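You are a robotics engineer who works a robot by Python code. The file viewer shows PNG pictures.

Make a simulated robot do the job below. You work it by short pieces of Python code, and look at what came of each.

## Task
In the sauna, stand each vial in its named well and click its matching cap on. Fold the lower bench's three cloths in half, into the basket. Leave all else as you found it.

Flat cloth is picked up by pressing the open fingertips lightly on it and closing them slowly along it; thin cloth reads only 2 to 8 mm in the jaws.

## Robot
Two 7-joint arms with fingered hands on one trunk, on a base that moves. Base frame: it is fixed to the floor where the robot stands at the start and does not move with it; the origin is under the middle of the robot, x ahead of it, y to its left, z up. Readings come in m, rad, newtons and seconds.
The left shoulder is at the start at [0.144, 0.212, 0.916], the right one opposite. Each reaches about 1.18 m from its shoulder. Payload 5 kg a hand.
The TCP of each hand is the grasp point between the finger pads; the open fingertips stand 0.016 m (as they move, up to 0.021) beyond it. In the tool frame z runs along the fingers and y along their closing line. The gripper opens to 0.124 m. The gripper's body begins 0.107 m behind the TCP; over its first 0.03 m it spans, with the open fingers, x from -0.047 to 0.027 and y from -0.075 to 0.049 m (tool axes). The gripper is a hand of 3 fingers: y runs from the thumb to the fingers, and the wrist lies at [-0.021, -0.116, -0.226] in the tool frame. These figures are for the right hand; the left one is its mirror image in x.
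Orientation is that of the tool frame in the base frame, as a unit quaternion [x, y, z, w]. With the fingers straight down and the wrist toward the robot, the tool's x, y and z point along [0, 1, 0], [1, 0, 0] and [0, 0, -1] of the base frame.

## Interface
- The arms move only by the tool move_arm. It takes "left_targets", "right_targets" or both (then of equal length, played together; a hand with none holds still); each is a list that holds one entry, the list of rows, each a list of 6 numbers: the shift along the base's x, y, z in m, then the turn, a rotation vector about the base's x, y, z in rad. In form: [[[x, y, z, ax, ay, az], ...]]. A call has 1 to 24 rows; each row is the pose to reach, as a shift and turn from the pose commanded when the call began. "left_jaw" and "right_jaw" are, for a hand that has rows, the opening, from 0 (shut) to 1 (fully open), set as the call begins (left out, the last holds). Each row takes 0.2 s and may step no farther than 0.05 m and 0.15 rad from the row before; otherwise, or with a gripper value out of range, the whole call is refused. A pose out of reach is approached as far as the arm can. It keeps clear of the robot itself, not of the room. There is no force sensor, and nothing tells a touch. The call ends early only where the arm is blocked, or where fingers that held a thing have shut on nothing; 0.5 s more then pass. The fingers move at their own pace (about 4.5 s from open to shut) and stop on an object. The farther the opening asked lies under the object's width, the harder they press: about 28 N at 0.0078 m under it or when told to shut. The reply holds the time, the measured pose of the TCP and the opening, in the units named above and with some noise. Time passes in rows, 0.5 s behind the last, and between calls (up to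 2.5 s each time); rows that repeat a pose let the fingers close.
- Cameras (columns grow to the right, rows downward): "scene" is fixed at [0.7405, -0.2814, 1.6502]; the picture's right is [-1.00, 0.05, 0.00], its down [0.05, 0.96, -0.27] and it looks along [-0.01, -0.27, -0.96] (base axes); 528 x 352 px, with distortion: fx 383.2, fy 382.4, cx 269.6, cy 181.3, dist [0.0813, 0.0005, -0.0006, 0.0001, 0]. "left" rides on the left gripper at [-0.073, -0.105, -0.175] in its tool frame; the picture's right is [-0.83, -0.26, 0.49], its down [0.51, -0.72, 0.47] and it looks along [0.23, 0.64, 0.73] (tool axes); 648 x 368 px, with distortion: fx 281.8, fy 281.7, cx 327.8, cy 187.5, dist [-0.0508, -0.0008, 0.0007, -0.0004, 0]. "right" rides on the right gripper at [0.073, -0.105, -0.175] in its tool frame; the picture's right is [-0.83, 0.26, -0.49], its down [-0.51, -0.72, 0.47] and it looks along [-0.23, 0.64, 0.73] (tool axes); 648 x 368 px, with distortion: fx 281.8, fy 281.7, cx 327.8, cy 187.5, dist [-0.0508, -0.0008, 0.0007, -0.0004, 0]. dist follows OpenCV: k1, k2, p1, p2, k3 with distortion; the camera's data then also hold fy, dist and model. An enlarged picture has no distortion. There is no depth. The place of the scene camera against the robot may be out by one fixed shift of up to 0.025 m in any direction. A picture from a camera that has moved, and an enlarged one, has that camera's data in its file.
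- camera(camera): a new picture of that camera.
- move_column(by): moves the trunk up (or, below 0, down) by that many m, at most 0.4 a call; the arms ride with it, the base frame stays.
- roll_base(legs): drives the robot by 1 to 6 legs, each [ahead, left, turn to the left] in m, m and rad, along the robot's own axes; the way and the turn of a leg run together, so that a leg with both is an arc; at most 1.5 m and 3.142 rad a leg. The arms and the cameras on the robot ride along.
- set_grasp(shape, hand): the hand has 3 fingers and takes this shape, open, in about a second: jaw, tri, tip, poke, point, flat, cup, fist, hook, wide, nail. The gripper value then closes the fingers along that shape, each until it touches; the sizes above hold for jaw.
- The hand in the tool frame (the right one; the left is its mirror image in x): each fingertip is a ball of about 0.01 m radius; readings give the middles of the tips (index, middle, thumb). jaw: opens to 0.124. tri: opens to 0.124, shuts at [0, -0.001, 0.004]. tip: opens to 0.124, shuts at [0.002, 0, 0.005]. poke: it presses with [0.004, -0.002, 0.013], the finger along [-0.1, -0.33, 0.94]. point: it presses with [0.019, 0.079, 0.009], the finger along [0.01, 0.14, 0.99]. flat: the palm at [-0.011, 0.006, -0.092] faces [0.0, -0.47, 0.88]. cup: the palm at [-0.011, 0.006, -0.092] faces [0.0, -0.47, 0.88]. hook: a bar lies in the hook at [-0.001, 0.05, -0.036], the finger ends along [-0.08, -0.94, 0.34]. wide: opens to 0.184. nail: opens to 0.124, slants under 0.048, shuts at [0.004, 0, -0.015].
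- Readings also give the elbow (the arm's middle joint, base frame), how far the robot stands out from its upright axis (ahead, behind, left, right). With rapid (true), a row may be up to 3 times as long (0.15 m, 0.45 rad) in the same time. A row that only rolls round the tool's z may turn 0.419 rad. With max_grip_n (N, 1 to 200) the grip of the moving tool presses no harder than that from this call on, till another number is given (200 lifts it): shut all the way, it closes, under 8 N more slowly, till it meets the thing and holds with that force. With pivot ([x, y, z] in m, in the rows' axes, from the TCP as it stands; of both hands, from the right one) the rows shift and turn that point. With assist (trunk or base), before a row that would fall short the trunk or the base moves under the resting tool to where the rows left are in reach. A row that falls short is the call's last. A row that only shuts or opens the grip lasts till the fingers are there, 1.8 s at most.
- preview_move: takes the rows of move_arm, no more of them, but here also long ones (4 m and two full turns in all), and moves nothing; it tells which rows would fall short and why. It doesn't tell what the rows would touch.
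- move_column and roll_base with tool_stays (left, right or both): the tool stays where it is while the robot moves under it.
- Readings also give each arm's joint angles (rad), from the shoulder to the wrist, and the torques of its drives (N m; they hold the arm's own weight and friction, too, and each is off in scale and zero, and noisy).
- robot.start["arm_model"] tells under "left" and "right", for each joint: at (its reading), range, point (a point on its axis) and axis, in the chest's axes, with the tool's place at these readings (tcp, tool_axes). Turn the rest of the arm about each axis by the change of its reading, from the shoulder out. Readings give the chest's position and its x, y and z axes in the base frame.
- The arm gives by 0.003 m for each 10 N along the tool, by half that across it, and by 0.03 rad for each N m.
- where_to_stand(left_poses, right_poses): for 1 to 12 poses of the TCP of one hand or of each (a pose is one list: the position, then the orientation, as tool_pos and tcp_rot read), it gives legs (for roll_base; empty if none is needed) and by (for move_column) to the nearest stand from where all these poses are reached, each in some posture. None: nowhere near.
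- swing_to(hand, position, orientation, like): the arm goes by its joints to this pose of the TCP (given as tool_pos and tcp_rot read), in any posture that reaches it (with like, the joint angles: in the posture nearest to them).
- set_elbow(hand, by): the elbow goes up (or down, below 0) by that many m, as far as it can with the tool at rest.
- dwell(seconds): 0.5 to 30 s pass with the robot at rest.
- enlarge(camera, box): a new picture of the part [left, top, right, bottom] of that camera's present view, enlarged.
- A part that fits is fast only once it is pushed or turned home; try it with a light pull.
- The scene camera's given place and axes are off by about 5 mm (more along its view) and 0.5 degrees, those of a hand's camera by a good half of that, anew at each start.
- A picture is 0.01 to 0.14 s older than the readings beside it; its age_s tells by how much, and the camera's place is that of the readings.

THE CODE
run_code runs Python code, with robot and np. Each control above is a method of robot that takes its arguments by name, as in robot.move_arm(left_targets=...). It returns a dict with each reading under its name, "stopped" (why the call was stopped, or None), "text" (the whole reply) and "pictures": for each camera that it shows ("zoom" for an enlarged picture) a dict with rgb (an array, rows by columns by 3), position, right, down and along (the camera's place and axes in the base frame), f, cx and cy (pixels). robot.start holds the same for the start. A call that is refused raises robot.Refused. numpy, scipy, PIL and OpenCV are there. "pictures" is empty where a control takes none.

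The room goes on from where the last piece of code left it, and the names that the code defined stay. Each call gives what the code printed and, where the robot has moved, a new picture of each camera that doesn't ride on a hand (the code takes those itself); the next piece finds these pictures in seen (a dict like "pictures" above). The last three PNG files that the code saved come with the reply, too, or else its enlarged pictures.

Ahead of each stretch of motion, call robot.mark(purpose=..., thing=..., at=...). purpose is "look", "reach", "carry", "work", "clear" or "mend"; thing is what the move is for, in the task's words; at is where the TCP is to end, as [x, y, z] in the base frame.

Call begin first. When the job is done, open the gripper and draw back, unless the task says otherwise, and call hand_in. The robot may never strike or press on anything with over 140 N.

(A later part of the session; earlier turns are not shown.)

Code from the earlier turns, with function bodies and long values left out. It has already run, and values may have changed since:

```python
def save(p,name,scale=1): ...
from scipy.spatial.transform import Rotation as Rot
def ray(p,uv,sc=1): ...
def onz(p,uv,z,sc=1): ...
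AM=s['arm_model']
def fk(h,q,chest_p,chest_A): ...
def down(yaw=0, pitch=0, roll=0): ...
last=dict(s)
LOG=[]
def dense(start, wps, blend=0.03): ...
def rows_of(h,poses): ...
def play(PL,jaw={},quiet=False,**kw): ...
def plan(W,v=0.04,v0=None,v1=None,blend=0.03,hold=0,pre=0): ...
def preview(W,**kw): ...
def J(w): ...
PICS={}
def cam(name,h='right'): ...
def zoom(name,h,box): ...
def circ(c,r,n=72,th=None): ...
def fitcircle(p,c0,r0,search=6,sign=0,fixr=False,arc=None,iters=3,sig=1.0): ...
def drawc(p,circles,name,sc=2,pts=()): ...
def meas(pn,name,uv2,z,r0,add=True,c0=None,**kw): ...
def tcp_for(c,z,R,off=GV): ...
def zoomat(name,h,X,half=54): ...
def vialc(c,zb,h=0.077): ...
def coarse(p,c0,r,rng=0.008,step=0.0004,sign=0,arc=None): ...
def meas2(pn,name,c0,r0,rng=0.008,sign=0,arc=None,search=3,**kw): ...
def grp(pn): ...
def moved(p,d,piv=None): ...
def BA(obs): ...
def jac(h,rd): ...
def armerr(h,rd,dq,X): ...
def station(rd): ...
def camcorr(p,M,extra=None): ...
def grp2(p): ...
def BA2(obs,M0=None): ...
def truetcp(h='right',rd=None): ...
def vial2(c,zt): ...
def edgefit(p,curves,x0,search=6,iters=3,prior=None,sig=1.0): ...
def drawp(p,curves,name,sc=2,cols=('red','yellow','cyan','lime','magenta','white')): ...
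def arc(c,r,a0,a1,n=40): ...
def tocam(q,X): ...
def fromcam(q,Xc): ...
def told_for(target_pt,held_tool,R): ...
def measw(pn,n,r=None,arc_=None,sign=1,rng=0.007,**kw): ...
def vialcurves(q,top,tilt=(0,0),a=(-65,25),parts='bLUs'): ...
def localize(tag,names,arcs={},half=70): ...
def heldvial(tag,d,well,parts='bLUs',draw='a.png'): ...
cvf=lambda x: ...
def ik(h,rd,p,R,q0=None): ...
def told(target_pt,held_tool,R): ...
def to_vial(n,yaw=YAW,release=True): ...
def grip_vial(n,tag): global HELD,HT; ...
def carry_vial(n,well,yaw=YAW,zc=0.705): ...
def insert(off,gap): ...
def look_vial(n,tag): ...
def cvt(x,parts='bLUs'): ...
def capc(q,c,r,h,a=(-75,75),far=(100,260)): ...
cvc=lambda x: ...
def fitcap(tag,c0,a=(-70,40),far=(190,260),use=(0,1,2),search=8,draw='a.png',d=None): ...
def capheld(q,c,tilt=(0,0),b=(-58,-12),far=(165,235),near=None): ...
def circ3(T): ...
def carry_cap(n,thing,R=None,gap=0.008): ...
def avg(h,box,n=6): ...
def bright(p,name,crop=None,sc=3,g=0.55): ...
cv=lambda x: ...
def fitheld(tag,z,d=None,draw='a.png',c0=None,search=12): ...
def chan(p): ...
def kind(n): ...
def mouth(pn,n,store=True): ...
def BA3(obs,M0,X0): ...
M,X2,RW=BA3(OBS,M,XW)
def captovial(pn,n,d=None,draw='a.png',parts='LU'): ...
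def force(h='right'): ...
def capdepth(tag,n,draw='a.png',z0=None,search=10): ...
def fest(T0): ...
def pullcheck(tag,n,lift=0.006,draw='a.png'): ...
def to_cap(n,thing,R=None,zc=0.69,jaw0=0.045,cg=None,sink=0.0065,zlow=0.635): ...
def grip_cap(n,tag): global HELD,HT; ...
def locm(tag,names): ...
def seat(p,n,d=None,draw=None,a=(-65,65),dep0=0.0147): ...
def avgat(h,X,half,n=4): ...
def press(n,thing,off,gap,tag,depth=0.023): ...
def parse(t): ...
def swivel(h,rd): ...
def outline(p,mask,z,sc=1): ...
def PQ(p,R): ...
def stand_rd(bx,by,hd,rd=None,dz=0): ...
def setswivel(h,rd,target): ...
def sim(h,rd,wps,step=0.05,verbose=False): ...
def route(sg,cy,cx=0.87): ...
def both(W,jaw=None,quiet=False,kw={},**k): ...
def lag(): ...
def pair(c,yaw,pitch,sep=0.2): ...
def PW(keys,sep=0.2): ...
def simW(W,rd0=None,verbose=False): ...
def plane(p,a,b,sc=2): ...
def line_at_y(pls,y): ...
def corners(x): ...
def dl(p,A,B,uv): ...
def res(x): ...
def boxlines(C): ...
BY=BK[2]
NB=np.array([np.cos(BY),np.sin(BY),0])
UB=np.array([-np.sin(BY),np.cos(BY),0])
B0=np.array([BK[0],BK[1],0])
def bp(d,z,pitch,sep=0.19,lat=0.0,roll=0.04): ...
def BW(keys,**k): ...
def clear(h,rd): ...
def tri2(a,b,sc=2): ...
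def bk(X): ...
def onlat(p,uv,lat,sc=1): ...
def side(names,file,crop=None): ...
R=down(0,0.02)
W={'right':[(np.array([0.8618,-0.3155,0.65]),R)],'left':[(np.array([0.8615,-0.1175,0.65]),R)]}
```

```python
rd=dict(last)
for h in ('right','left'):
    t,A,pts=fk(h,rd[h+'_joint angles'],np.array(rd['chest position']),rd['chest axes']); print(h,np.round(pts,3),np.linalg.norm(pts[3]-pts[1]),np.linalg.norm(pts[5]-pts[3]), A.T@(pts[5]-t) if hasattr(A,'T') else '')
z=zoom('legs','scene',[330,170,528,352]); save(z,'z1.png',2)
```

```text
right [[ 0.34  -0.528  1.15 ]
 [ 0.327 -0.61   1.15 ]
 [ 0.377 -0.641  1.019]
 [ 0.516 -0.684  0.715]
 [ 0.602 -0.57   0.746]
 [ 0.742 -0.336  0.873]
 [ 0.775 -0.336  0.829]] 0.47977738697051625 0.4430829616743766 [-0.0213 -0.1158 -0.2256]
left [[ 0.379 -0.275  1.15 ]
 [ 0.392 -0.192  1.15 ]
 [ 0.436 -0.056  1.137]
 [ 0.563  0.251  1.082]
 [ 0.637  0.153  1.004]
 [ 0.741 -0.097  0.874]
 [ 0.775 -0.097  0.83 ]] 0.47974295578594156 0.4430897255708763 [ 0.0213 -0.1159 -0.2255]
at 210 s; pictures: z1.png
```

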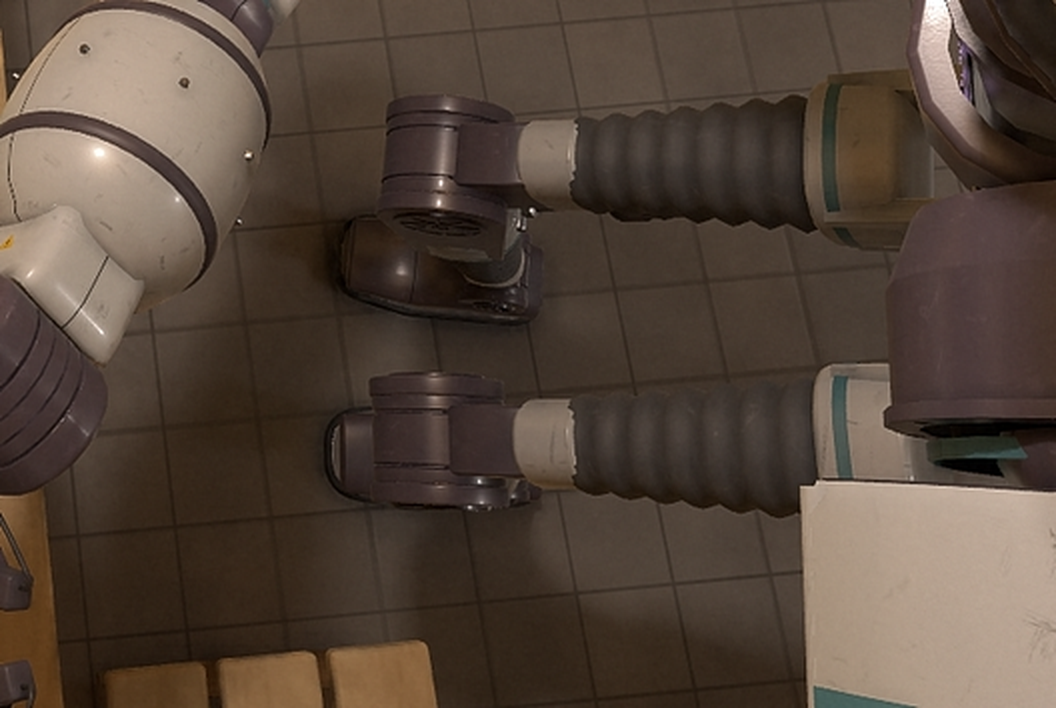

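```python
zc=camcorr(PICS['legs'],M); b=last['robot x, y, heading']; Rb=Rot.from_euler('z',b[2])
def body(X): return Rb.inv().apply(np.array(X)-[b[0],b[1],0]).round(3)
def onside(p,uv,w,sc=2):
    o,v=ray(p,uv,sc); o=Rb.inv().apply(o-[b[0],b[1],0]); v=Rb.inv().apply(v); return (o+v*(w-o[1])/v[1]).round(3)
for n,uv in [('R toe',(342,255)),('R heel',(543,285)),('L toe',(326,452)),('L heel',(540,480)),('L outer',(375,506)),('R inner',(440,318))]: print(n,body(onz(zc,uv,0.015,2)))
for z in (0.35,0.4,0.45,0.5,0.55,0.6): print(z,'R knee',body(onz(zc,(450,150),z,2)),'front',body(onz(zc,(384,150),z,2)),'L knee',body(onz(zc,(437,440),z,2)),'front',body(onz(zc,(372,440),z,2)))
for n,uv in [('stool nr',(430,642)),('stool fr',(105,672))]: print(n,onz(zc,uv,0.245,2).round(3))
sc=camcorr(cam('sc_','scene'),M)
for uv in [(260,62),(270,200),(284,345)]: print('bench front',onz(sc,uv,0.5635,1).round(3))
```

```text
R toe [ 0.113 -0.103  0.015]
R heel [-0.101 -0.093  0.015]
L toe [0.12  0.103 0.015]
L heel [-0.1    0.108  0.015]
L outer [0.068 0.151 0.015]
R inner [ 0.007 -0.047  0.015]
0.35 R knee [ 0.092 -0.149  0.35 ] front [ 0.149 -0.143  0.35 ] L knee [0.096 0.096 0.35 ] front [0.149 0.101 0.35 ]
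0.4 R knee [ 0.105 -0.137  0.4  ] front [ 0.16  -0.131  0.4  ] L knee [0.11  0.098 0.4  ] front [0.161 0.104 0.4  ]
0.45 R knee [ 0.119 -0.125  0.45 ] front [ 0.171 -0.12   0.45 ] L knee [0.123 0.101 0.45 ] front [0.172 0.106 0.45 ]
0.5 R knee [ 0.133 -0.113  0.5  ] front [ 0.183 -0.108  0.5  ] L knee [0.137 0.103 0.5  ] front [0.183 0.108 0.5  ]
0.55 R knee [ 0.146 -0.101  0.55 ] front [ 0.194 -0.096  0.55 ] L knee [0.15  0.106 0.55 ] front [0.195 0.111 0.55 ]
0.6 R knee [ 0.16  -0.089  0.6  ] front [ 0.206 -0.084  0.6  ] L knee [0.163 0.108 0.6  ] front [0.206 0.113 0.6  ]
stool nr [ 0.381 -0.14   0.245]
stool fr [ 0.661 -0.129  0.245]
bench front [ 0.739 -0.995  0.563]
bench front [ 0.727 -0.544  0.563]
bench front [ 0.709 -0.161  0.563]
at 210 s; pictures: none, as the robot has not moved
```

```python
def chest_at(bx,by,hd,zc_):
    xo=np.interp(zc_,[0.93,1.161,1.384],[0.128,0.071,0.0]); bow=np.interp(zc_,[0.93,1.161,1.384],[0.778,0.573,0.05])
    Rz=Rot.from_euler('z',hd); return np.array([bx,by,0])+Rz.apply([xo,0,zc_]),(Rz*Rot.from_euler('y',bow)).as_matrix().T
def stand2(rd,bx,by,hd,zc_):
    rd=dict(rd); rd['chest position'],rd['chest axes']=chest_at(bx,by,hd,zc_); rd['robot x, y, heading']=[bx,by,hd]; return rd
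HS=np.array([[-0.015,-0.06,-0.16,0.045],[-0.005,0,-0.10,0.045],[0,0.025,-0.06,0.03],[0,-0.04,-0.06,0.025],[0.073,-0.105,-0.175,0.025],[0,0,-0.02,0.022]])
def spheres(h,rd):
    t,A,p=fk(h,rd[h+'_joint angles'],np.array(rd['chest position']),rd['chest axes']); ax=(p[4]-p[5])/np.linalg.norm(p[4]-p[5])
    S=[np.r_[(p[2]+p[3])/2,0.06],np.r_[p[3],0.07],np.r_[p[5]+0.32*ax,0.06],np.r_[p[5]+0.23*ax,0.065],np.r_[p[5]+0.15*ax,0.087],np.r_[p[5]+0.07*ax,0.06],np.r_[p[5],0.06]]
    m=np.array([1 if h=='right' else -1,1,1])
    for s in HS: S.append(np.r_[t+A@(s[:3]*m),s[3]])
    return np.array(S)
def envclear(S):
    x,y,z,r=S.T
    wall=(y-(-1.0+0.05*(x-1.1))-r).min()
    xe=1.09-0.03*(y+0.2); ub=(np.hypot(np.maximum(xe-x,0),np.maximum(np.maximum(0.89-z,z-0.996),0))-r)[:-1].min()
    d=(S[:,:3]-B0)@NB; l=(S[:,:3]-B0)@UB
    bs=(np.sqrt(np.maximum(-d,0)**2+np.maximum(abs(l)-0.14,0)**2+np.maximum(np.maximum(z-1.049,0.996-z),0)**2)-r)[:-1].min()
    lb=(np.hypot(np.maximum(0.71-x,0),np.maximum(z-0.5635,0))-r)[:-1].min()
    return np.array([wall,min(ub,bs),lb])
def bodyclear(S,rd):
    c=np.array(rd['chest position']); A=np.array(rd['chest axes'])
    Bs=np.array([np.r_[c-0.07*A[2]+0.06*A[1],0.13],np.r_[c-0.07*A[2]-0.06*A[1],0.13],np.r_[c+0.24*A[2]+0.02*A[0],0.11],np.r_[c-0.27*A[2],0.13]])
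    return (np.linalg.norm(S[:,None,:3]-Bs[None,:,:3],axis=2)-S[:,None,3]-Bs[None,:,3]).min()
def armclear(a,b): return (np.linalg.norm(a[:,None,:3]-b[None,:,:3],axis=2)-a[:,None,3]-b[None,:,3]).min()
def marg(h,rd):
    q=np.array(rd[h+'_joint angles']); lim=np.array(AM[h]['range']); mg=np.minimum(q-lim[:,0],lim[:,1]-q); return mg.min(),int(mg.argmin()+1)
def gpose(c,yaw,lean=0,tilt=(0,0),sep=0.24,far='left'):
    # fold line along 'yaw'; lean>0: fingertips point to the right; tilt>0: fingertips point forward
    n=Rot.from_euler('z',yaw).apply([1,0,0]); c=np.array(c,float); out={}
    for h,sg,tl in (('right',1,tilt[0]),('left',-1,tilt[1])):
        R=Rot.from_euler('z',yaw)*Rot.from_euler('y',-tl)*Rot.from_euler('x',-lean)*down(sg*np.pi/2,0.02)
        out[h]=(c+n*sep/2*(1 if h==far else -1),R)
    return out
def bg(l,z,lean=0,tilt=(0,0),d=0.205,**k): return gpose(B0+d*NB+l*UB+[0,0,z],BY,lean,tilt,**k)
def simboth(rd,W,step=0.05,verbose=False,tag=''):
    rd=dict(rd); F={h:dense((np.array(rd[h+'_tool_pos']),Rot.from_quat(rd[h+'_tcp_rot'])),W[h]) for h in W}; n=int(max(L for f,L in F.values())/step)+1; o=[]
    for x in np.linspace(0,1,n+1)[1:]:
        row=[]; S={}
        for h in ('right','left'):
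            p,R=F[h][0](x*F[h][1]); rd=ik(h,rd,p,R); S[h]=spheres(h,rd)
            t=fk(h,rd[h+'_joint angles'],np.array(rd['chest position']),rd['chest axes'])[0]
            row+=[*swivel(h,rd),*marg(h,rd),*envclear(S[h]),bodyclear(S[h],rd),np.linalg.norm(t-p)]
        row.append(armclear(S['right'],S['left'])); o.append(row)
        if verbose: print(((np.array(rd['right_tool_pos'])+rd['left_tool_pos'])/2).round(2),'R',np.round(row[:9],2),'L',np.round(row[9:18],2),round(row[18],2))
    o=np.array(o)
    if tag is not None:
        s=tag
        for h,k in (('R',0),('L',9)):
            i=o[:,k+2].argmin(); s+=' | %s sw %.0f d %.2f-%.2f mg %.2f(j%d) wall %.2f ub %.2f lb %.2f body %.2f err %.3f'%(h,o[-1,k],o[:,k+1].min(),o[:,k+1].max(),o[i,k+2],o[i,k+3],*o[:,k+4:k+8].min(0),o[:,k+8].max())
        print(s,'| arms %.2f'%o[:,18].min())
    return rd,o
np.set_printoptions(linewidth=220,suppress=True)
UPR=[((0.862,-0.222,0.71),0,0.04),((0.925,-0.33,0.83),-0.02,0.12),((0.995,-0.52,1.00),-0.08,0.28),((1.02,-0.62,1.13),-0.14,0.5),((1.10,-0.66,1.22),-0.15,0.6)]
rd1,o=simboth(last,PW(UPR,0.198),tag='up')
def ride(rd,bx,by,hd,zc_=None):
    zc_=rd['chest position'][2] if zc_ is None else zc_
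    r2=stand2(rd,bx,by,hd,zc_)
    for h in ('right','left'):
        t,A,_=fk(h,r2[h+'_joint angles'],r2['chest position'],r2['chest axes']); r2[h+'_tool_pos']=t; r2[h+'_tcp_rot']=Rot.from_matrix(A).as_quat()
    return r2
RL=[(0.365,1.19,0.7),(0.365,1.135,0.7),(0.335,1.122,0.68),(0.305,1.105,0.58),(0.27,1.08,0.42),(0.24,1.055,0.25),(0.215,1.033,0.12)]
for a in (0.125,0.17):
    rd2=ride(rd1,0.2729+a*NB[0],-0.3866+a*NB[1],-0.151); rd3,o=simboth(rd2,BW(RL),tag='red lay %.3f'%a)
print(set(w for t in LOG for w in ('tip','tri','nail','jaw') if "shape: %s"%w in t or '"%s"'%w in t))
```

```text
up | R sw 30 d 0.48-0.58 mg 0.19(j6) wall 0.06 ub 0.09 lb 0.16 body 0.16 err 0.000 | L sw 86 d 0.41-0.62 mg 0.12(j4) wall 0.38 ub 0.07 lb 0.17 body 0.18 err 0.000 | arms 0.00
red lay 0.125 | R sw 29 d 0.62-0.84 mg 0.51(j6) wall 0.06 ub 0.01 lb 0.33 body 0.23 err 0.000 | L sw 81 d 0.66-0.87 mg 0.52(j2) wall 0.30 ub 0.01 lb 0.50 body 0.17 err 0.000 | arms 0.00
red lay 0.170 | R sw 30 d 0.62-0.80 mg 0.43(j6) wall 0.05 ub -0.00 lb 0.32 body 0.23 err 0.000 | L sw 82 d 0.66-0.83 mg 0.62(j2) wall 0.30 ub 0.01 lb 0.50 body 0.19 err 0.000 | arms 0.00
{'jaw'}
at 210 s; pictures: none, as the robot has not moved
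```

```python
def iksw(h,rd,p,R,sw):
    rd=ik(h,rd,p,R); rd=ik(h,rd,p,R)
    for it in range(80):
        q=np.array(rd[h+'_joint angles']); t=fk(h,q,np.array(rd['chest position']),rd['chest axes'])[0]
        s0=swivel(h,rd)[0]; e=sw-s0
        if abs(e)<0.7: break
        Jm=np.array([np.r_[np.cross(a,t-pt),0.3*a] for pt,a in jac(h,rd)]).T; n=np.linalg.svd(Jm)[2][-1]
        r2=dict(rd); r2[h+'_joint angles']=q+0.05*n; g=(swivel(h,r2)[0]-s0)/0.05
        if abs(g)<1e-3: break
        rd=ik(h,rd,p,R,q0=q+n*np.clip(e/g,-0.25,0.25))
    return rd
def setpose(rd,P,sw):
    rd=dict(rd)
    for h,s in zip(('right','left'),sw):
        t,A,_=fk(h,rd[h+'_joint angles'],np.array(rd['chest position']),rd['chest axes']); rd[h+'_tool_pos']=t; rd[h+'_tcp_rot']=Rot.from_matrix(A).as_quat()
        rd,_=sim(h,rd,[P[h]],step=0.1); rd=iksw(h,rd,*P[h],s)
    return rd
def GW(ps): return {h:[p[h] for p in ps] for h in ('right','left')}
def glay(tilt,lean=0.3): return [bg(-0.085,1.275,lean,tilt),bg(-0.085,1.225,lean,tilt),bg(0.0,1.15,lean*0.8,tilt),bg(0.10,1.047,0.1,tilt)]
for zc_,bx,by,hd,tilt in [(1.38,0.56,-0.5,-0.6,(0,0)),(1.38,0.56,-0.5,-0.6,(0.2,0)),(1.38,0.56,-0.45,-0.4,(0.2,0.1)),(1.38,0.52,-0.42,-0.6,(0.2,0.15)),(1.38,0.56,-0.42,-0.3,(0.25,0.15)),(1.161,0.45,-0.45,-0.6,(0.3,0.3)),(1.161,0.45,-0.45,-0.6,(0.5,0.3))]:
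    P=glay(tilt); rd=setpose(stand2(rd1,bx,by,hd,zc_),P[0],(25,70))
    simboth(rd,GW([P[0]]+P[1:]),tag='%s'%((zc_,bx,by,hd,tilt),))
```

```text
(1.38, 0.56, -0.5, -0.6, (0, 0)) | R sw 19 d 0.80-0.81 mg -0.09(j6) wall 0.08 ub 0.03 lb 0.49 body 0.09 err 0.000 | L sw 79 d 0.85-0.87 mg 0.77(j5) wall 0.15 ub 0.03 lb 0.51 body 0.24 err 0.000 | arms 0.13
(1.38, 0.56, -0.5, -0.6, (0.2, 0)) | R sw 19 d 0.75-0.76 mg 0.00(j6) wall 0.07 ub 0.02 lb 0.45 body 0.10 err 0.000 | L sw 79 d 0.85-0.87 mg 0.77(j5) wall 0.15 ub 0.03 lb 0.51 body 0.24 err 0.000 | arms 0.14
(1.38, 0.56, -0.45, -0.4, (0.2, 0.1)) | R sw 21 d 0.71-0.72 mg -0.04(j6) wall 0.08 ub 0.02 lb 0.43 body 0.13 err 0.000 | L sw 77 d 0.89-0.91 mg 0.48(j4) wall 0.15 ub 0.03 lb 0.51 body 0.20 err 0.000 | arms 0.13
(1.38, 0.52, -0.42, -0.6, (0.2, 0.15)) | R sw 18 d 0.80-0.81 mg 0.06(j6) wall 0.10 ub 0.02 lb 0.48 body 0.11 err 0.000 | L sw 79 d 0.88-0.91 mg 0.50(j4) wall 0.15 ub 0.03 lb 0.51 body 0.23 err 0.000 | arms 0.13
(1.38, 0.56, -0.42, -0.3, (0.25, 0.15)) | R sw 22 d 0.68-0.69 mg -0.03(j6) wall 0.08 ub 0.02 lb 0.41 body 0.15 err 0.000 | L sw -111 d 0.91-0.92 mg -0.27(j4) wall 0.15 ub 0.03 lb 0.51 body 0.16 err 0.012 | arms 0.09
(1.161, 0.45, -0.45, -0.6, (0.3, 0.3)) | R sw 18 d 0.80-0.84 mg -0.01(j6) wall 0.10 ub 0.02 lb 0.37 body 0.12 err 0.000 | L sw 79 d 0.85-0.91 mg 0.50(j4) wall 0.15 ub 0.03 lb 0.51 body 0.23 err 0.000 | arms 0.11
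(1.161, 0.45, -0.45, -0.6, (0.5, 0.3)) | R sw 20 d 0.75-0.79 mg 0.07(j2) wall 0.09 ub 0.02 lb 0.33 body 0.14 err 0.000 | L sw 79 d 0.85-0.91 mg 0.50(j4) wall 0.15 ub 0.03 lb 0.51 body 0.23 err 0.000 | arms 0.12
at 210 s; pictures: none, as the robot has not moved
```

```python
def glay2(tilt,lean=-0.3): return [bg(0.09,1.275,lean,tilt),bg(0.085,1.225,lean,tilt),bg(0.0,1.15,lean*0.7,tilt),bg(-0.10,1.047,-0.05,tilt)]
print('left to right')
for zc_,bx,by,hd,tilt,sw in [(1.38,0.56,-0.5,-0.6,(0,0),20),(1.38,0.56,-0.5,-0.6,(0.2,0.2),20),(1.38,0.56,-0.45,-0.6,(0.2,0.2),20),(1.38,0.58,-0.5,-0.4,(0.2,0.2),20),(1.38,0.58,-0.55,-0.3,(0.2,0.2),20),(1.161,0.45,-0.5,-0.6,(0.4,0.4),20)]:
    P=glay2(tilt); rd=setpose(stand2(rd1,bx,by,hd,zc_),P[0],(sw,70))
    simboth(rd,GW([P[0]]+P[1:]),tag='%s'%((zc_,bx,by,hd,tilt,sw),))
print('right to left')
for zc_,bx,by,hd,tilt,sw,ln in [(1.38,0.56,-0.45,-0.6,(0.2,0.1),40,0.3),(1.38,0.56,-0.45,-0.6,(0.2,0.1),40,0.1),(1.38,0.56,-0.42,-0.6,(0.2,0.2),45,0.15),(1.38,0.56,-0.42,-0.8,(0.2,0.1),40,0.2),(1.38,0.58,-0.45,-0.4,(0.2,0.2),40,0.15)]:
    P=glay(tilt,ln); rd=setpose(stand2(rd1,bx,by,hd,zc_),P[0],(sw,70))
    simboth(rd,GW([P[0]]+P[1:]),tag='%s'%((zc_,bx,by,hd,tilt,sw,ln),))
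print('right far')
for zc_,bx,by,hd,tilt,sw,ln in [(1.38,0.56,-0.5,0.4,(0,0),40,0.0),(1.38,0.56,-0.5,0.4,(0,0),90,0.15),(1.38,0.56,-0.45,0.4,(0,0),110,0.15)]:
    P=[bg(-0.07,1.275,ln,tilt,far='right'),bg(-0.07,1.225,ln,tilt,far='right'),bg(0.02,1.15,ln*0.5,tilt,far='right'),bg(0.11,1.047,0,tilt,far='right')]; rd=setpose(stand2(rd1,bx,by,hd,zc_),P[0],(sw,70))
    simboth(rd,GW([P[0]]+P[1:]),tag='%s'%((zc_,bx,by,hd,tilt,sw,ln),))
```

```text
left to right
(1.38, 0.56, -0.5, -0.6, (0, 0), 20) | R sw 29 d 0.79-0.81 mg 0.17(j2) wall -0.00 ub 0.03 lb 0.49 body 0.12 err 0.000 | L sw 68 d 0.87-0.89 mg 0.40(j6) wall 0.11 ub 0.03 lb 0.51 body 0.22 err 0.000 | arms 0.11
(1.38, 0.56, -0.5, -0.6, (0.2, 0.2), 20) | R sw 27 d 0.76-0.77 mg 0.20(j2) wall 0.00 ub 0.03 lb 0.46 body 0.12 err 0.000 | L sw 70 d 0.82-0.85 mg 0.54(j6) wall 0.11 ub 0.03 lb 0.51 body 0.23 err 0.000 | arms 0.11
(1.38, 0.56, -0.45, -0.6, (0.2, 0.2), 20) | R sw 28 d 0.77-0.78 mg 0.25(j2) wall 0.01 ub 0.03 lb 0.47 body 0.13 err 0.000 | L sw 68 d 0.83-0.87 mg 0.56(j6) wall 0.11 ub 0.03 lb 0.51 body 0.22 err 0.000 | arms 0.11
(1.38, 0.58, -0.5, -0.4, (0.2, 0.2), 20) | R sw 29 d 0.70-0.71 mg 0.31(j6) wall -0.01 ub 0.03 lb 0.43 body 0.14 err 0.000 | L sw 66 d 0.84-0.87 mg 0.55(j6) wall 0.11 ub 0.03 lb 0.51 body 0.20 err 0.000 | arms 0.11
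(1.38, 0.58, -0.55, -0.3, (0.2, 0.2), 20) | R sw 28 d 0.67-0.68 mg 0.33(j6) wall -0.03 ub 0.03 lb 0.41 body 0.15 err 0.000 | L sw 66 d 0.84-0.87 mg 0.54(j6) wall 0.11 ub 0.03 lb 0.51 body 0.19 err 0.000 | arms 0.10
(1.161, 0.45, -0.5, -0.6, (0.4, 0.4), 20) | R sw 23 d 0.77-0.82 mg 0.04(j2) wall 0.00 ub 0.02 lb 0.34 body 0.14 err 0.000 | L sw 75 d 0.84-0.87 mg 0.49(j6) wall 0.11 ub 0.02 lb 0.51 body 0.27 err 0.000 | arms 0.06
right to left
(1.38, 0.56, -0.45, -0.6, (0.2, 0.1), 40, 0.3) | R sw 35 d 0.75-0.77 mg 0.15(j6) wall 0.05 ub 0.02 lb 0.48 body 0.13 err 0.000 | L sw 79 d 0.85-0.87 mg 0.82(j4) wall 0.15 ub 0.03 lb 0.51 body 0.24 err 0.000 | arms 0.14
(1.38, 0.56, -0.45, -0.6, (0.2, 0.1), 40, 0.1) | R sw 40 d 0.76-0.77 mg 0.25(j6) wall 0.03 ub 0.02 lb 0.50 body 0.14 err 0.000 | L sw 75 d 0.85-0.88 mg 0.76(j4) wall 0.14 ub 0.03 lb 0.51 body 0.23 err 0.000 | arms 0.14
(1.38, 0.56, -0.42, -0.6, (0.2, 0.2), 45, 0.15) | R sw 44 d 0.76-0.77 mg 0.28(j6) wall 0.04 ub 0.02 lb 0.51 body 0.15 err 0.000 | L sw 76 d 0.83-0.87 mg 0.82(j4) wall 0.14 ub 0.03 lb 0.51 body 0.23 err 0.000 | arms 0.13
(1.38, 0.56, -0.42, -0.8, (0.2, 0.1), 40, 0.2) | R sw 36 d 0.80-0.81 mg 0.15(j2) wall 0.07 ub 0.02 lb 0.51 body 0.11 err 0.000 | L sw 81 d 0.82-0.84 mg 0.87(j5) wall 0.14 ub 0.03 lb 0.51 body 0.25 err 0.000 | arms 0.14
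(1.38, 0.58, -0.45, -0.4, (0.2, 0.2), 40, 0.15) | R sw 40 d 0.69-0.71 mg 0.20(j6) wall -0.01 ub 0.02 lb 0.47 body 0.16 err 0.000 | L sw 73 d 0.85-0.88 mg 0.70(j2) wall 0.14 ub 0.03 lb 0.51 body 0.21 err 0.000 | arms 0.13
right far
(1.38, 0.56, -0.5, 0.4, (0, 0), 40, 0.0) | R sw 46 d 0.83-0.84 mg 0.23(j6) wall -0.02 ub 0.03 lb 0.51 body 0.23 err 0.000 | L sw 68 d 0.82-0.85 mg 0.03(j2) wall 0.19 ub 0.03 lb 0.51 body 0.12 err 0.000 | arms 0.08
(1.38, 0.56, -0.5, 0.4, (0, 0), 90, 0.15) | R sw 100 d 0.83-0.84 mg 0.58(j5) wall -0.04 ub 0.03 lb 0.51 body 0.26 err 0.000 | L sw 72 d 0.82-0.84 mg 0.09(j2) wall 0.20 ub 0.03 lb 0.51 body 0.13 err 0.000 | arms 0.11
(1.38, 0.56, -0.45, 0.4, (0, 0), 110, 0.15) | R sw 120 d 0.84-0.85 mg 0.18(j5) wall 0.00 ub 0.03 lb 0.51 body 0.27 err 0.000 | L sw 72 d 0.83-0.86 mg -0.01(j2) wall 0.20 ub 0.03 lb 0.51 body 0.12 err 0.000 | arms 0.11
at 210 s; pictures: none, as the robot has not moved
```

```python
GC=np.array([0.885,0.143,0.576])
def gpick(dx=0,z=0.576,dy=0,tilt=(0,0),yaw=0): return gpose([GC[0]+dx,GC[1]+dy,z],yaw,0,tilt)
for zc_,bx,by,hd,sw in [(1.161,0.44,-0.39,0.3,(40,70)),(1.161,0.44,-0.39,0.5,(40,70)),(1.161,0.44,-0.39,0.7,(40,70)),(1.161,0.40,-0.39,0.5,(40,70)),(1.161,0.44,-0.39,0.5,(60,70)),(1.161,0.44,-0.39,0.5,(20,70)),(1.161,0.44,-0.39,0.5,(40,100)),(1.161,0.48,-0.39,0.1,(50,70))]:
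    P=[gpick(-0.05,0.70),gpick(-0.02,0.61),gpick(),gpick(-0.02,0.61),gpick(-0.07,0.72),gpick(-0.07,0.85,-0.03)]; rd=setpose(stand2(dict(last),bx,by,hd,zc_),P[0],sw)
    r_,o=simboth(rd,GW(P),tag='%s'%((zc_,bx,by,hd,sw),)); print('    ',np.round(r_['right_joint angles'],2),np.round(r_['left_joint angles'],2))
```

```text
(1.161, 0.44, -0.39, 0.3, (40, 70)) | R sw 40 d 0.58-0.71 mg 0.21(j2) wall 0.48 ub 0.16 lb 0.05 body 0.14 err 0.000 | L sw 67 d 0.64-0.78 mg 0.36(j6) wall 1.05 ub 0.03 lb 0.05 body 0.25 err 0.000 | arms 0.07
     [ 1.37 -0.2  -1.24  1.94  0.59 -1.59  0.4 ] [ 1.3   1.05 -0.62  1.77  1.88 -1.65 -1.27]
(1.161, 0.44, -0.39, 0.5, (40, 70)) | R sw 39 d 0.54-0.67 mg 0.36(j6) wall 0.50 ub 0.14 lb 0.05 body 0.16 err 0.000 | L sw 68 d 0.67-0.81 mg 0.37(j6) wall 1.05 ub 0.03 lb 0.05 body 0.24 err 0.000 | arms 0.07
     [ 1.35 -0.04 -1.14  2.05  0.56 -1.65  0.47] [ 1.6   0.83 -0.95  1.66  1.88 -1.63 -1.3 ]
(1.161, 0.44, -0.39, 0.7, (40, 70)) | R sw 39 d 0.50-0.64 mg 0.31(j6) wall 0.52 ub 0.12 lb 0.05 body 0.18 err 0.000 | L sw 68 d 0.72-0.85 mg 0.37(j6) wall 1.03 ub 0.03 lb 0.05 body 0.22 err 0.000 | arms 0.07
     [ 1.31  0.12 -1.02  2.16  0.53 -1.7   0.52] [ 1.75  0.58 -1.13  1.52  1.88 -1.64 -1.35]
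(1.161, 0.4, -0.39, 0.5, (40, 70)) | R sw 40 d 0.55-0.68 mg 0.39(j6) wall 0.50 ub 0.16 lb 0.05 body 0.16 err 0.000 | L sw 67 d 0.71-0.84 mg 0.37(j6) wall 1.04 ub 0.03 lb 0.05 body 0.23 err 0.000 | arms 0.07
     [ 1.36  0.   -1.09  2.02  0.6  -1.62  0.41] [ 1.66  0.76 -1.    1.55  1.87 -1.64 -1.32]
(1.161, 0.44, -0.39, 0.5, (60, 70)) | R sw 60 d 0.54-0.67 mg 0.46(j2) wall 0.51 ub 0.04 lb 0.05 body 0.18 err 0.000 | L sw 68 d 0.67-0.81 mg 0.37(j6) wall 1.05 ub 0.03 lb 0.05 body 0.24 err 0.000 | arms 0.07
     [ 1.63  0.06 -1.35  2.05  0.72 -1.45  0.72] [ 1.6   0.83 -0.95  1.66  1.88 -1.63 -1.3 ]
(1.161, 0.44, -0.39, 0.5, (20, 70)) | R sw 19 d 0.54-0.67 mg 0.22(j2) wall 0.50 ub 0.24 lb 0.05 body 0.12 err 0.000 | L sw 68 d 0.67-0.81 mg 0.37(j6) wall 1.05 ub 0.03 lb 0.05 body 0.24 err 0.000 | arms 0.07
     [ 1.1  -0.18 -0.96  2.05  0.35 -1.78  0.18] [ 1.6   0.83 -0.95  1.66  1.88 -1.63 -1.3 ]
(1.161, 0.44, -0.39, 0.5, (40, 100)) | R sw 39 d 0.54-0.67 mg 0.36(j6) wall 0.50 ub 0.14 lb 0.05 body 0.16 err 0.000 | L sw 96 d 0.67-0.81 mg 0.63(j5) wall 1.07 ub 0.03 lb 0.05 body 0.25 err 0.000 | arms 0.11
     [ 1.35 -0.04 -1.14  2.05  0.56 -1.65  0.47] [ 2.14  0.92 -1.73  1.66  2.23 -1.29 -1.48]
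(1.161, 0.48, -0.39, 0.1, (50, 70)) | R sw 49 d 0.60-0.73 mg 0.04(j2) wall 0.48 ub 0.12 lb 0.05 body 0.12 err 0.000 | L sw 71 d 0.58-0.73 mg 0.39(j6) wall 1.04 ub 0.03 lb 0.05 body 0.24 err 0.000 | arms 0.07
     [ 1.47 -0.36 -1.45  1.87  0.67 -1.49  0.51] [ 0.49  1.23  0.18  1.94  1.93 -1.62 -1.29]
at 210 s; pictures: none, as the robot has not moved
```

```python
W=PW(UPR,0.198); pv=preview(W)
assert 'every row is in reach' in pv['text']
robot.mark(purpose='carry',thing='red cloth',at=[1.10,-0.66,1.22])
W1=PW(UPR[:-1]+[((1.06,-0.645,1.225),-0.15,0.62)],0.194)
r=both(W1,v=0.036,v0=0.012,v1=0.012,blend=0.05)
for h in ('right','left'):
    p=cam('RE'+h[0],h); drawp(p,[],'RE_%s.png'%h)
```

```text
every row is in reach
left fingertips at the last pose, as now bent (base frame): [[1.118, -0.569, 1.217], [1.121, -0.547, 1.216], [1.103, -0.56, 1.208]]
right fingertips at the last pose, as now bent (base frame): [[1.09, -0.748, 1.217], [1.086, -0.773, 1.217], [1.072, -0.755, 1.207]]
STOPPED t: 215.2
left_tool_pos: [1.0745, -0.5489, 1.2249]
left_tcp_rot: [0.724, 0.62, 0.199, 0.229]
left_width: 0.0
left_shape: jaw
left_fingertips: [[-0.0084, 0.0053, 0.0055], [0.0154, 0.0033, 0.0041], [-0.0004, -0.0078, 0.0034]]
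left_joint angles: [2.349, 0.499, -1.375, 1.925, 0.593, -1.545, 1.34]
left_joint torques: [39.53, -0.26, 4.89, -6.52, -2.23, 0.64, -0.02]
left_elbow: [0.845, -0.062, 1.2421]
right_tool_pos: [1.0465, -0.7409, 1.2247]
right_tcp_rot: [0.722, 0.622, 0.199, 0.23]
right_width: 0.0037
right_shape: jaw
right_fingertips: [[0.0086, 0.0038, 0.0044], [-0.0145, 0.003, 0.0028], [-0.0009, -0.0118, 0.0008]]
right_joint angles: [1.6, 0.497, -0.278, 2.042, 0.398, -1.639, 0.445]
right_joint torques: [34.86, 8.0, 9.4, 4.02, -1.0, 1.73, 0.4]
right_elbow: [0.67, -0.8861, 0.956]
left joints allow a turn about the tool's z of: [4.189, -1.745]
right joints allow a turn about the tool's z of: [0.698, -3.84]
trunk travel left (down, up): [-0.34, 0.223]
robot x, y, heading: [0.2729, -0.3866, -0.151]
stands out: [0.85, 0.29, 0.49, 0.52]
chest position: [0.3436, -0.3989, 1.1588]
chest axes: [[0.828, -0.1296, -0.5455], [0.1547, 0.988, 0.0002], [0.5389, -0.0846, 0.8381]]
stopped in row 24 (left hand): the held thing left the tool; the commanded pose is now the measured one
right pos [ 1.0465 -0.7409  1.2247] cmd [ 1.0465 -0.7409  1.2247] ypr [-0.149 -0.618  0.002] w 0.0037 elbow [0.67, -0.8861, 0.956]
left pos [ 1.0745 -0.5489  1.2249] cmd [ 1.0745 -0.5489  1.2249] ypr [-0.156 -0.616  0.005] w 0.0 elbow [0.845, -0.062, 1.2421]
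t 215.2 stopped stopped in row 24 (left hand): the held thing left the tool; the commanded pose is now the measured one base [0.2729, -0.3866, -0.151] chest [0.3436, -0.3989, 1.1588]
at 215 s; pictures: scene, RE_right.png, RE_left.png
```

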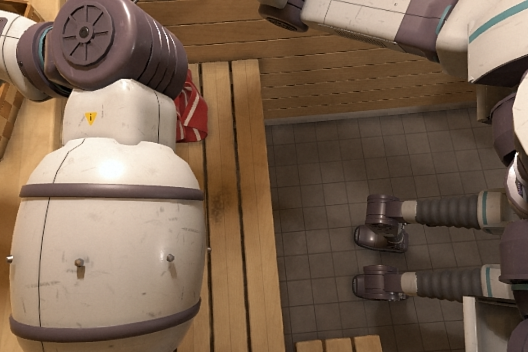

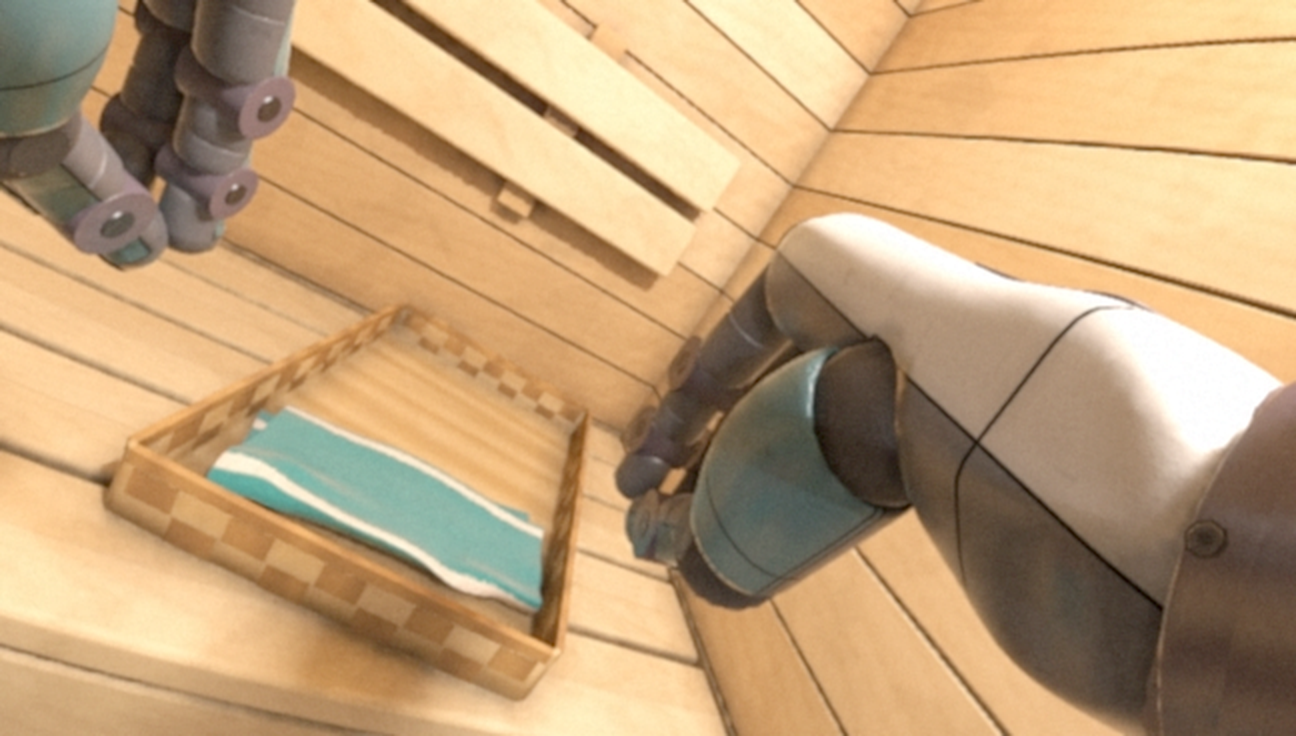

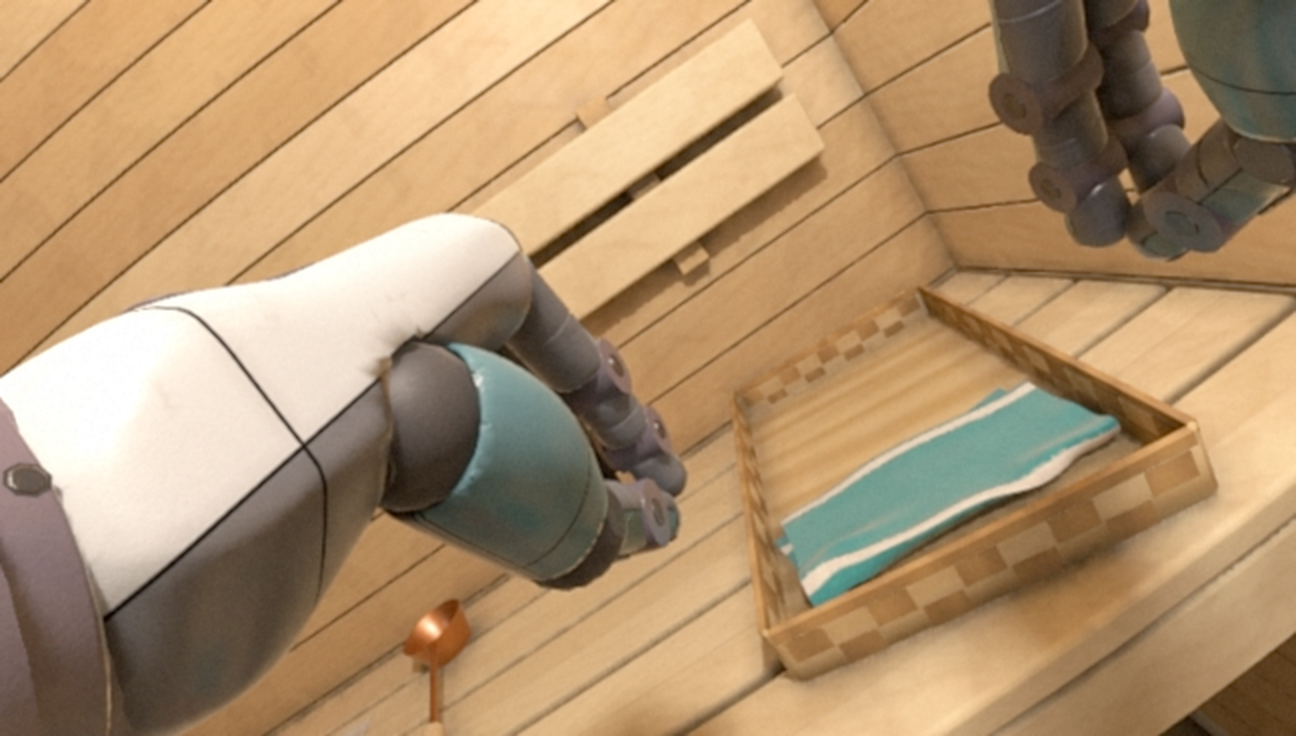

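```python
z=zoom('fall','scene',[130,55,270,175]); save(z,'z1.png',2)
print(LOG[-3][-600:]); print(len(LOG))
W1p=plan(W1,0.036,0.012,0.012,0.05) if False else None
```

```text
[-0.0004, -0.0226, 0.0037]]
right_joint angles: [0.916, 0.173, -1.054, 1.866, -0.148, -1.477, 0.929]
right_joint torques: [16.61, -2.92, 6.51, 11.23, -0.84, -0.02, 0.16]
right_elbow: [0.493, -0.6881, 0.706]
left joints allow a turn about the tool's z of: [0.873, -1.92]
right joints allow a turn about the tool's z of: [1.047, -4.363]
trunk travel left (down, up): [-0.342, 0.221]
robot x, y, heading: [0.2729, -0.3866, -0.151]
stands out: [0.63, 0.29, 0.75, 0.35]
chest position: [0.3419, -0.3989, 1.1602]
chest axes: [[0.8294, -0.1296, -0.5435], [0.1546, 0.988, 0.0004], [0.5369, -0.0843, 0.8394]]
94
at 215 s; pictures: z1.png
```

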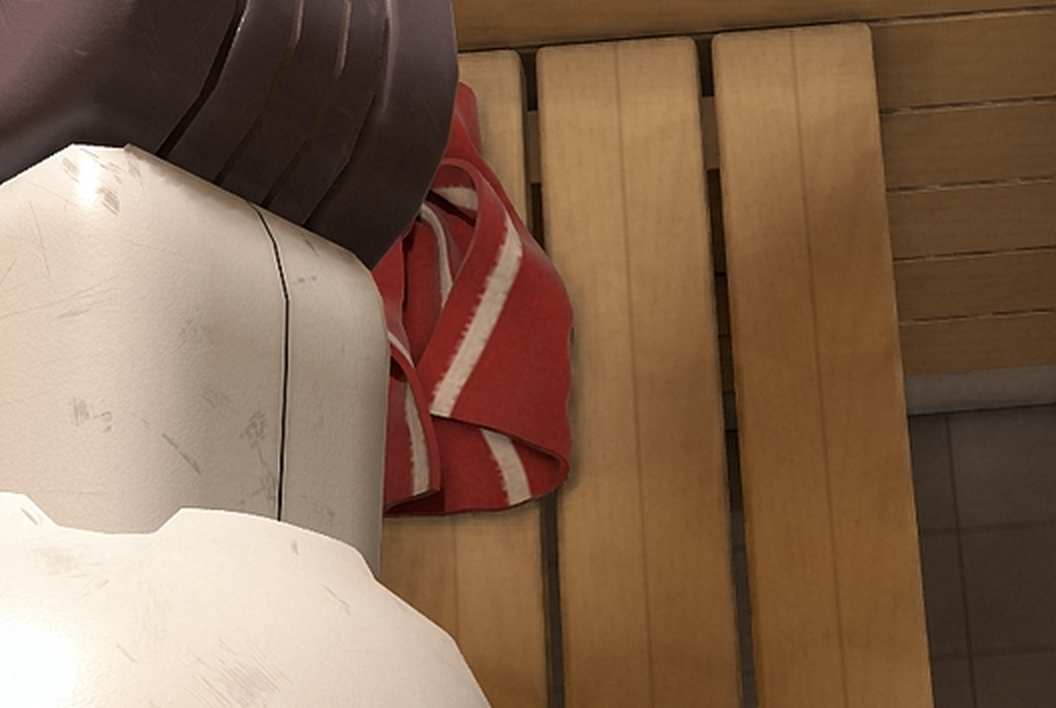

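```python
zc=camcorr(PICS['fall'],M)
for n,uv in [('corner top',(441,415)),('far tip',(465,84)),('front',(572,340)),('near end',(560,490)),('end2',(385,515))]: print(n,onz(zc,uv,0.58,2).round(3))
W={'right':[(np.array([0.99,-0.73,1.10]),down(-0.15,0.5)),(np.array([0.93,-0.72,0.92]),down(-0.3,0.3)),(np.array([0.86,-0.72,0.76]),down(-0.45,0.1))],
   'left':[(np.array([1.01,-0.52,1.10]),down(-0.15,0.45)),(np.array([0.96,-0.47,0.92]),down(-0.2,0.25)),(np.array([0.92,-0.45,0.76]),down(-0.3,0.1))]}
r_,o=simboth(last,W,verbose=True)
```

```text
corner top [ 0.968 -0.78   0.58 ]
far tip [ 0.959 -0.969  0.58 ]
front [ 0.902 -0.818  0.58 ]
near end [ 0.908 -0.736  0.58 ]
end2 [ 0.996 -0.727  0.58 ]
[ 1.04 -0.64  1.18] R [31.2   0.52  0.35  6.    0.06  0.21  0.3   0.24  0.  ] L [87.6   0.56  0.43  6.    0.4   0.21  0.57  0.18  0.  ] 0.0
[ 1.02 -0.63  1.14] R [32.1   0.5   0.34  6.    0.06  0.18  0.28  0.23  0.  ] L [87.4   0.54  0.4   6.    0.41  0.19  0.56  0.18  0.  ] 0.01
[ 1.   -0.63  1.1 ] R [33.    0.48  0.3   4.    0.06  0.17  0.26  0.23  0.  ] L [87.1   0.52  0.38  6.    0.42  0.17  0.55  0.17  0.  ] 0.02
[ 0.99 -0.62  1.06] R [34.1   0.46  0.26  4.    0.06  0.15  0.25  0.23  0.  ] L [86.8   0.5   0.36  4.    0.43  0.14  0.51  0.18  0.  ] 0.02
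[ 0.97 -0.61  1.02] R [35.    0.45  0.23  4.    0.06  0.14  0.24  0.23  0.  ] L [86.6   0.49  0.32  4.    0.45  0.11  0.47  0.18  0.  ] 0.03
[ 0.96 -0.6   0.97] R [35.8   0.44  0.21  4.    0.07  0.13  0.24  0.22  0.  ] L [86.5   0.48  0.3   4.    0.46  0.1   0.43  0.2   0.  ] 0.03
[ 0.95 -0.6   0.93] R [36.4   0.44  0.2   4.    0.07  0.14  0.24  0.22  0.  ] L [86.5   0.47  0.28  4.    0.47  0.1   0.39  0.21  0.  ] 0.04
[ 0.93 -0.59  0.89] R [36.7   0.43  0.19  4.    0.08  0.15  0.25  0.22  0.  ] L [86.6   0.46  0.27  4.    0.48  0.1   0.35  0.24  0.  ] 0.05
[ 0.92 -0.59  0.85] R [36.9   0.43  0.19  4.    0.08  0.17  0.25  0.21  0.  ] L [86.9   0.47  0.27  4.    0.49  0.11  0.31  0.26  0.  ] 0.05
[ 0.9  -0.59  0.8 ] R [37.1   0.44  0.2   4.    0.09  0.18  0.25  0.21  0.  ] L [87.3   0.47  0.29  4.    0.5   0.12  0.27  0.26  0.  ] 0.06
[ 0.89 -0.58  0.76] R [37.1   0.44  0.21  4.    0.1   0.21  0.23  0.21  0.  ] L [87.8   0.48  0.31  4.    0.51  0.14  0.23  0.26  0.  ] 0.07
 | R sw 37 d 0.43-0.52 mg 0.19(j4) wall 0.06 ub 0.13 lb 0.23 body 0.21 err 0.000 | L sw 88 d 0.47-0.56 mg 0.27(j4) wall 0.40 ub 0.10 lb 0.23 body 0.17 err 0.000 | arms 0.00
at 215 s; pictures: none, as the robot has not moved
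```

```python
W={'right':[(np.array([0.99,-0.73,1.10]),down(-0.15,0.5)),(np.array([0.91,-0.71,0.90]),down(-0.25,0.25)),(np.array([0.81,-0.70,0.71]),down(-0.35,0.03))],
   'left':[(np.array([1.01,-0.52,1.10]),down(-0.15,0.45)),(np.array([0.96,-0.49,0.92]),down(-0.4,0.25)),(np.array([0.92,-0.50,0.74]),down(-0.75,0.1))]}
r_,o=simboth(last,W)
robot.mark(purpose='mend',thing='red cloth',at=[0.81,-0.70,0.71])
r=both(W,jaw=J(0.05),v=0.04,v0=0.015,v1=0.012,blend=0.05)
z=zoom('fall2','scene',[125,60,245,180]); save(z,'z1.png',2)
for h in ('right','left'):
    p=cam('FA'+h[0],h); drawp(p,[],'FA_%s.png'%h)
```

```text
| R sw 39 d 0.42-0.52 mg 0.15(j4) wall 0.06 ub 0.14 lb 0.18 body 0.20 err 0.000 | L sw 90 d 0.47-0.56 mg 0.29(j4) wall 0.40 ub 0.10 lb 0.21 body 0.17 err 0.000 | arms 0.00
right pos [ 0.8098 -0.6992  0.7095] cmd [ 0.81 -0.7   0.71] ypr [-0.35  -0.033 -0.001] w 0.0484 elbow [0.3359, -0.8741, 0.7462]
left pos [ 0.9194 -0.4988  0.7395] cmd [ 0.92 -0.5   0.74] ypr [-0.751 -0.095 -0.002] w 0.0477 elbow [0.796, 0.043, 1.0379]
t 219.1 stopped None base [0.2729, -0.3866, -0.151] chest [0.3435, -0.3988, 1.158]
at 219 s; pictures: scene, z1.png, FA_right.png, FA_left.png
```

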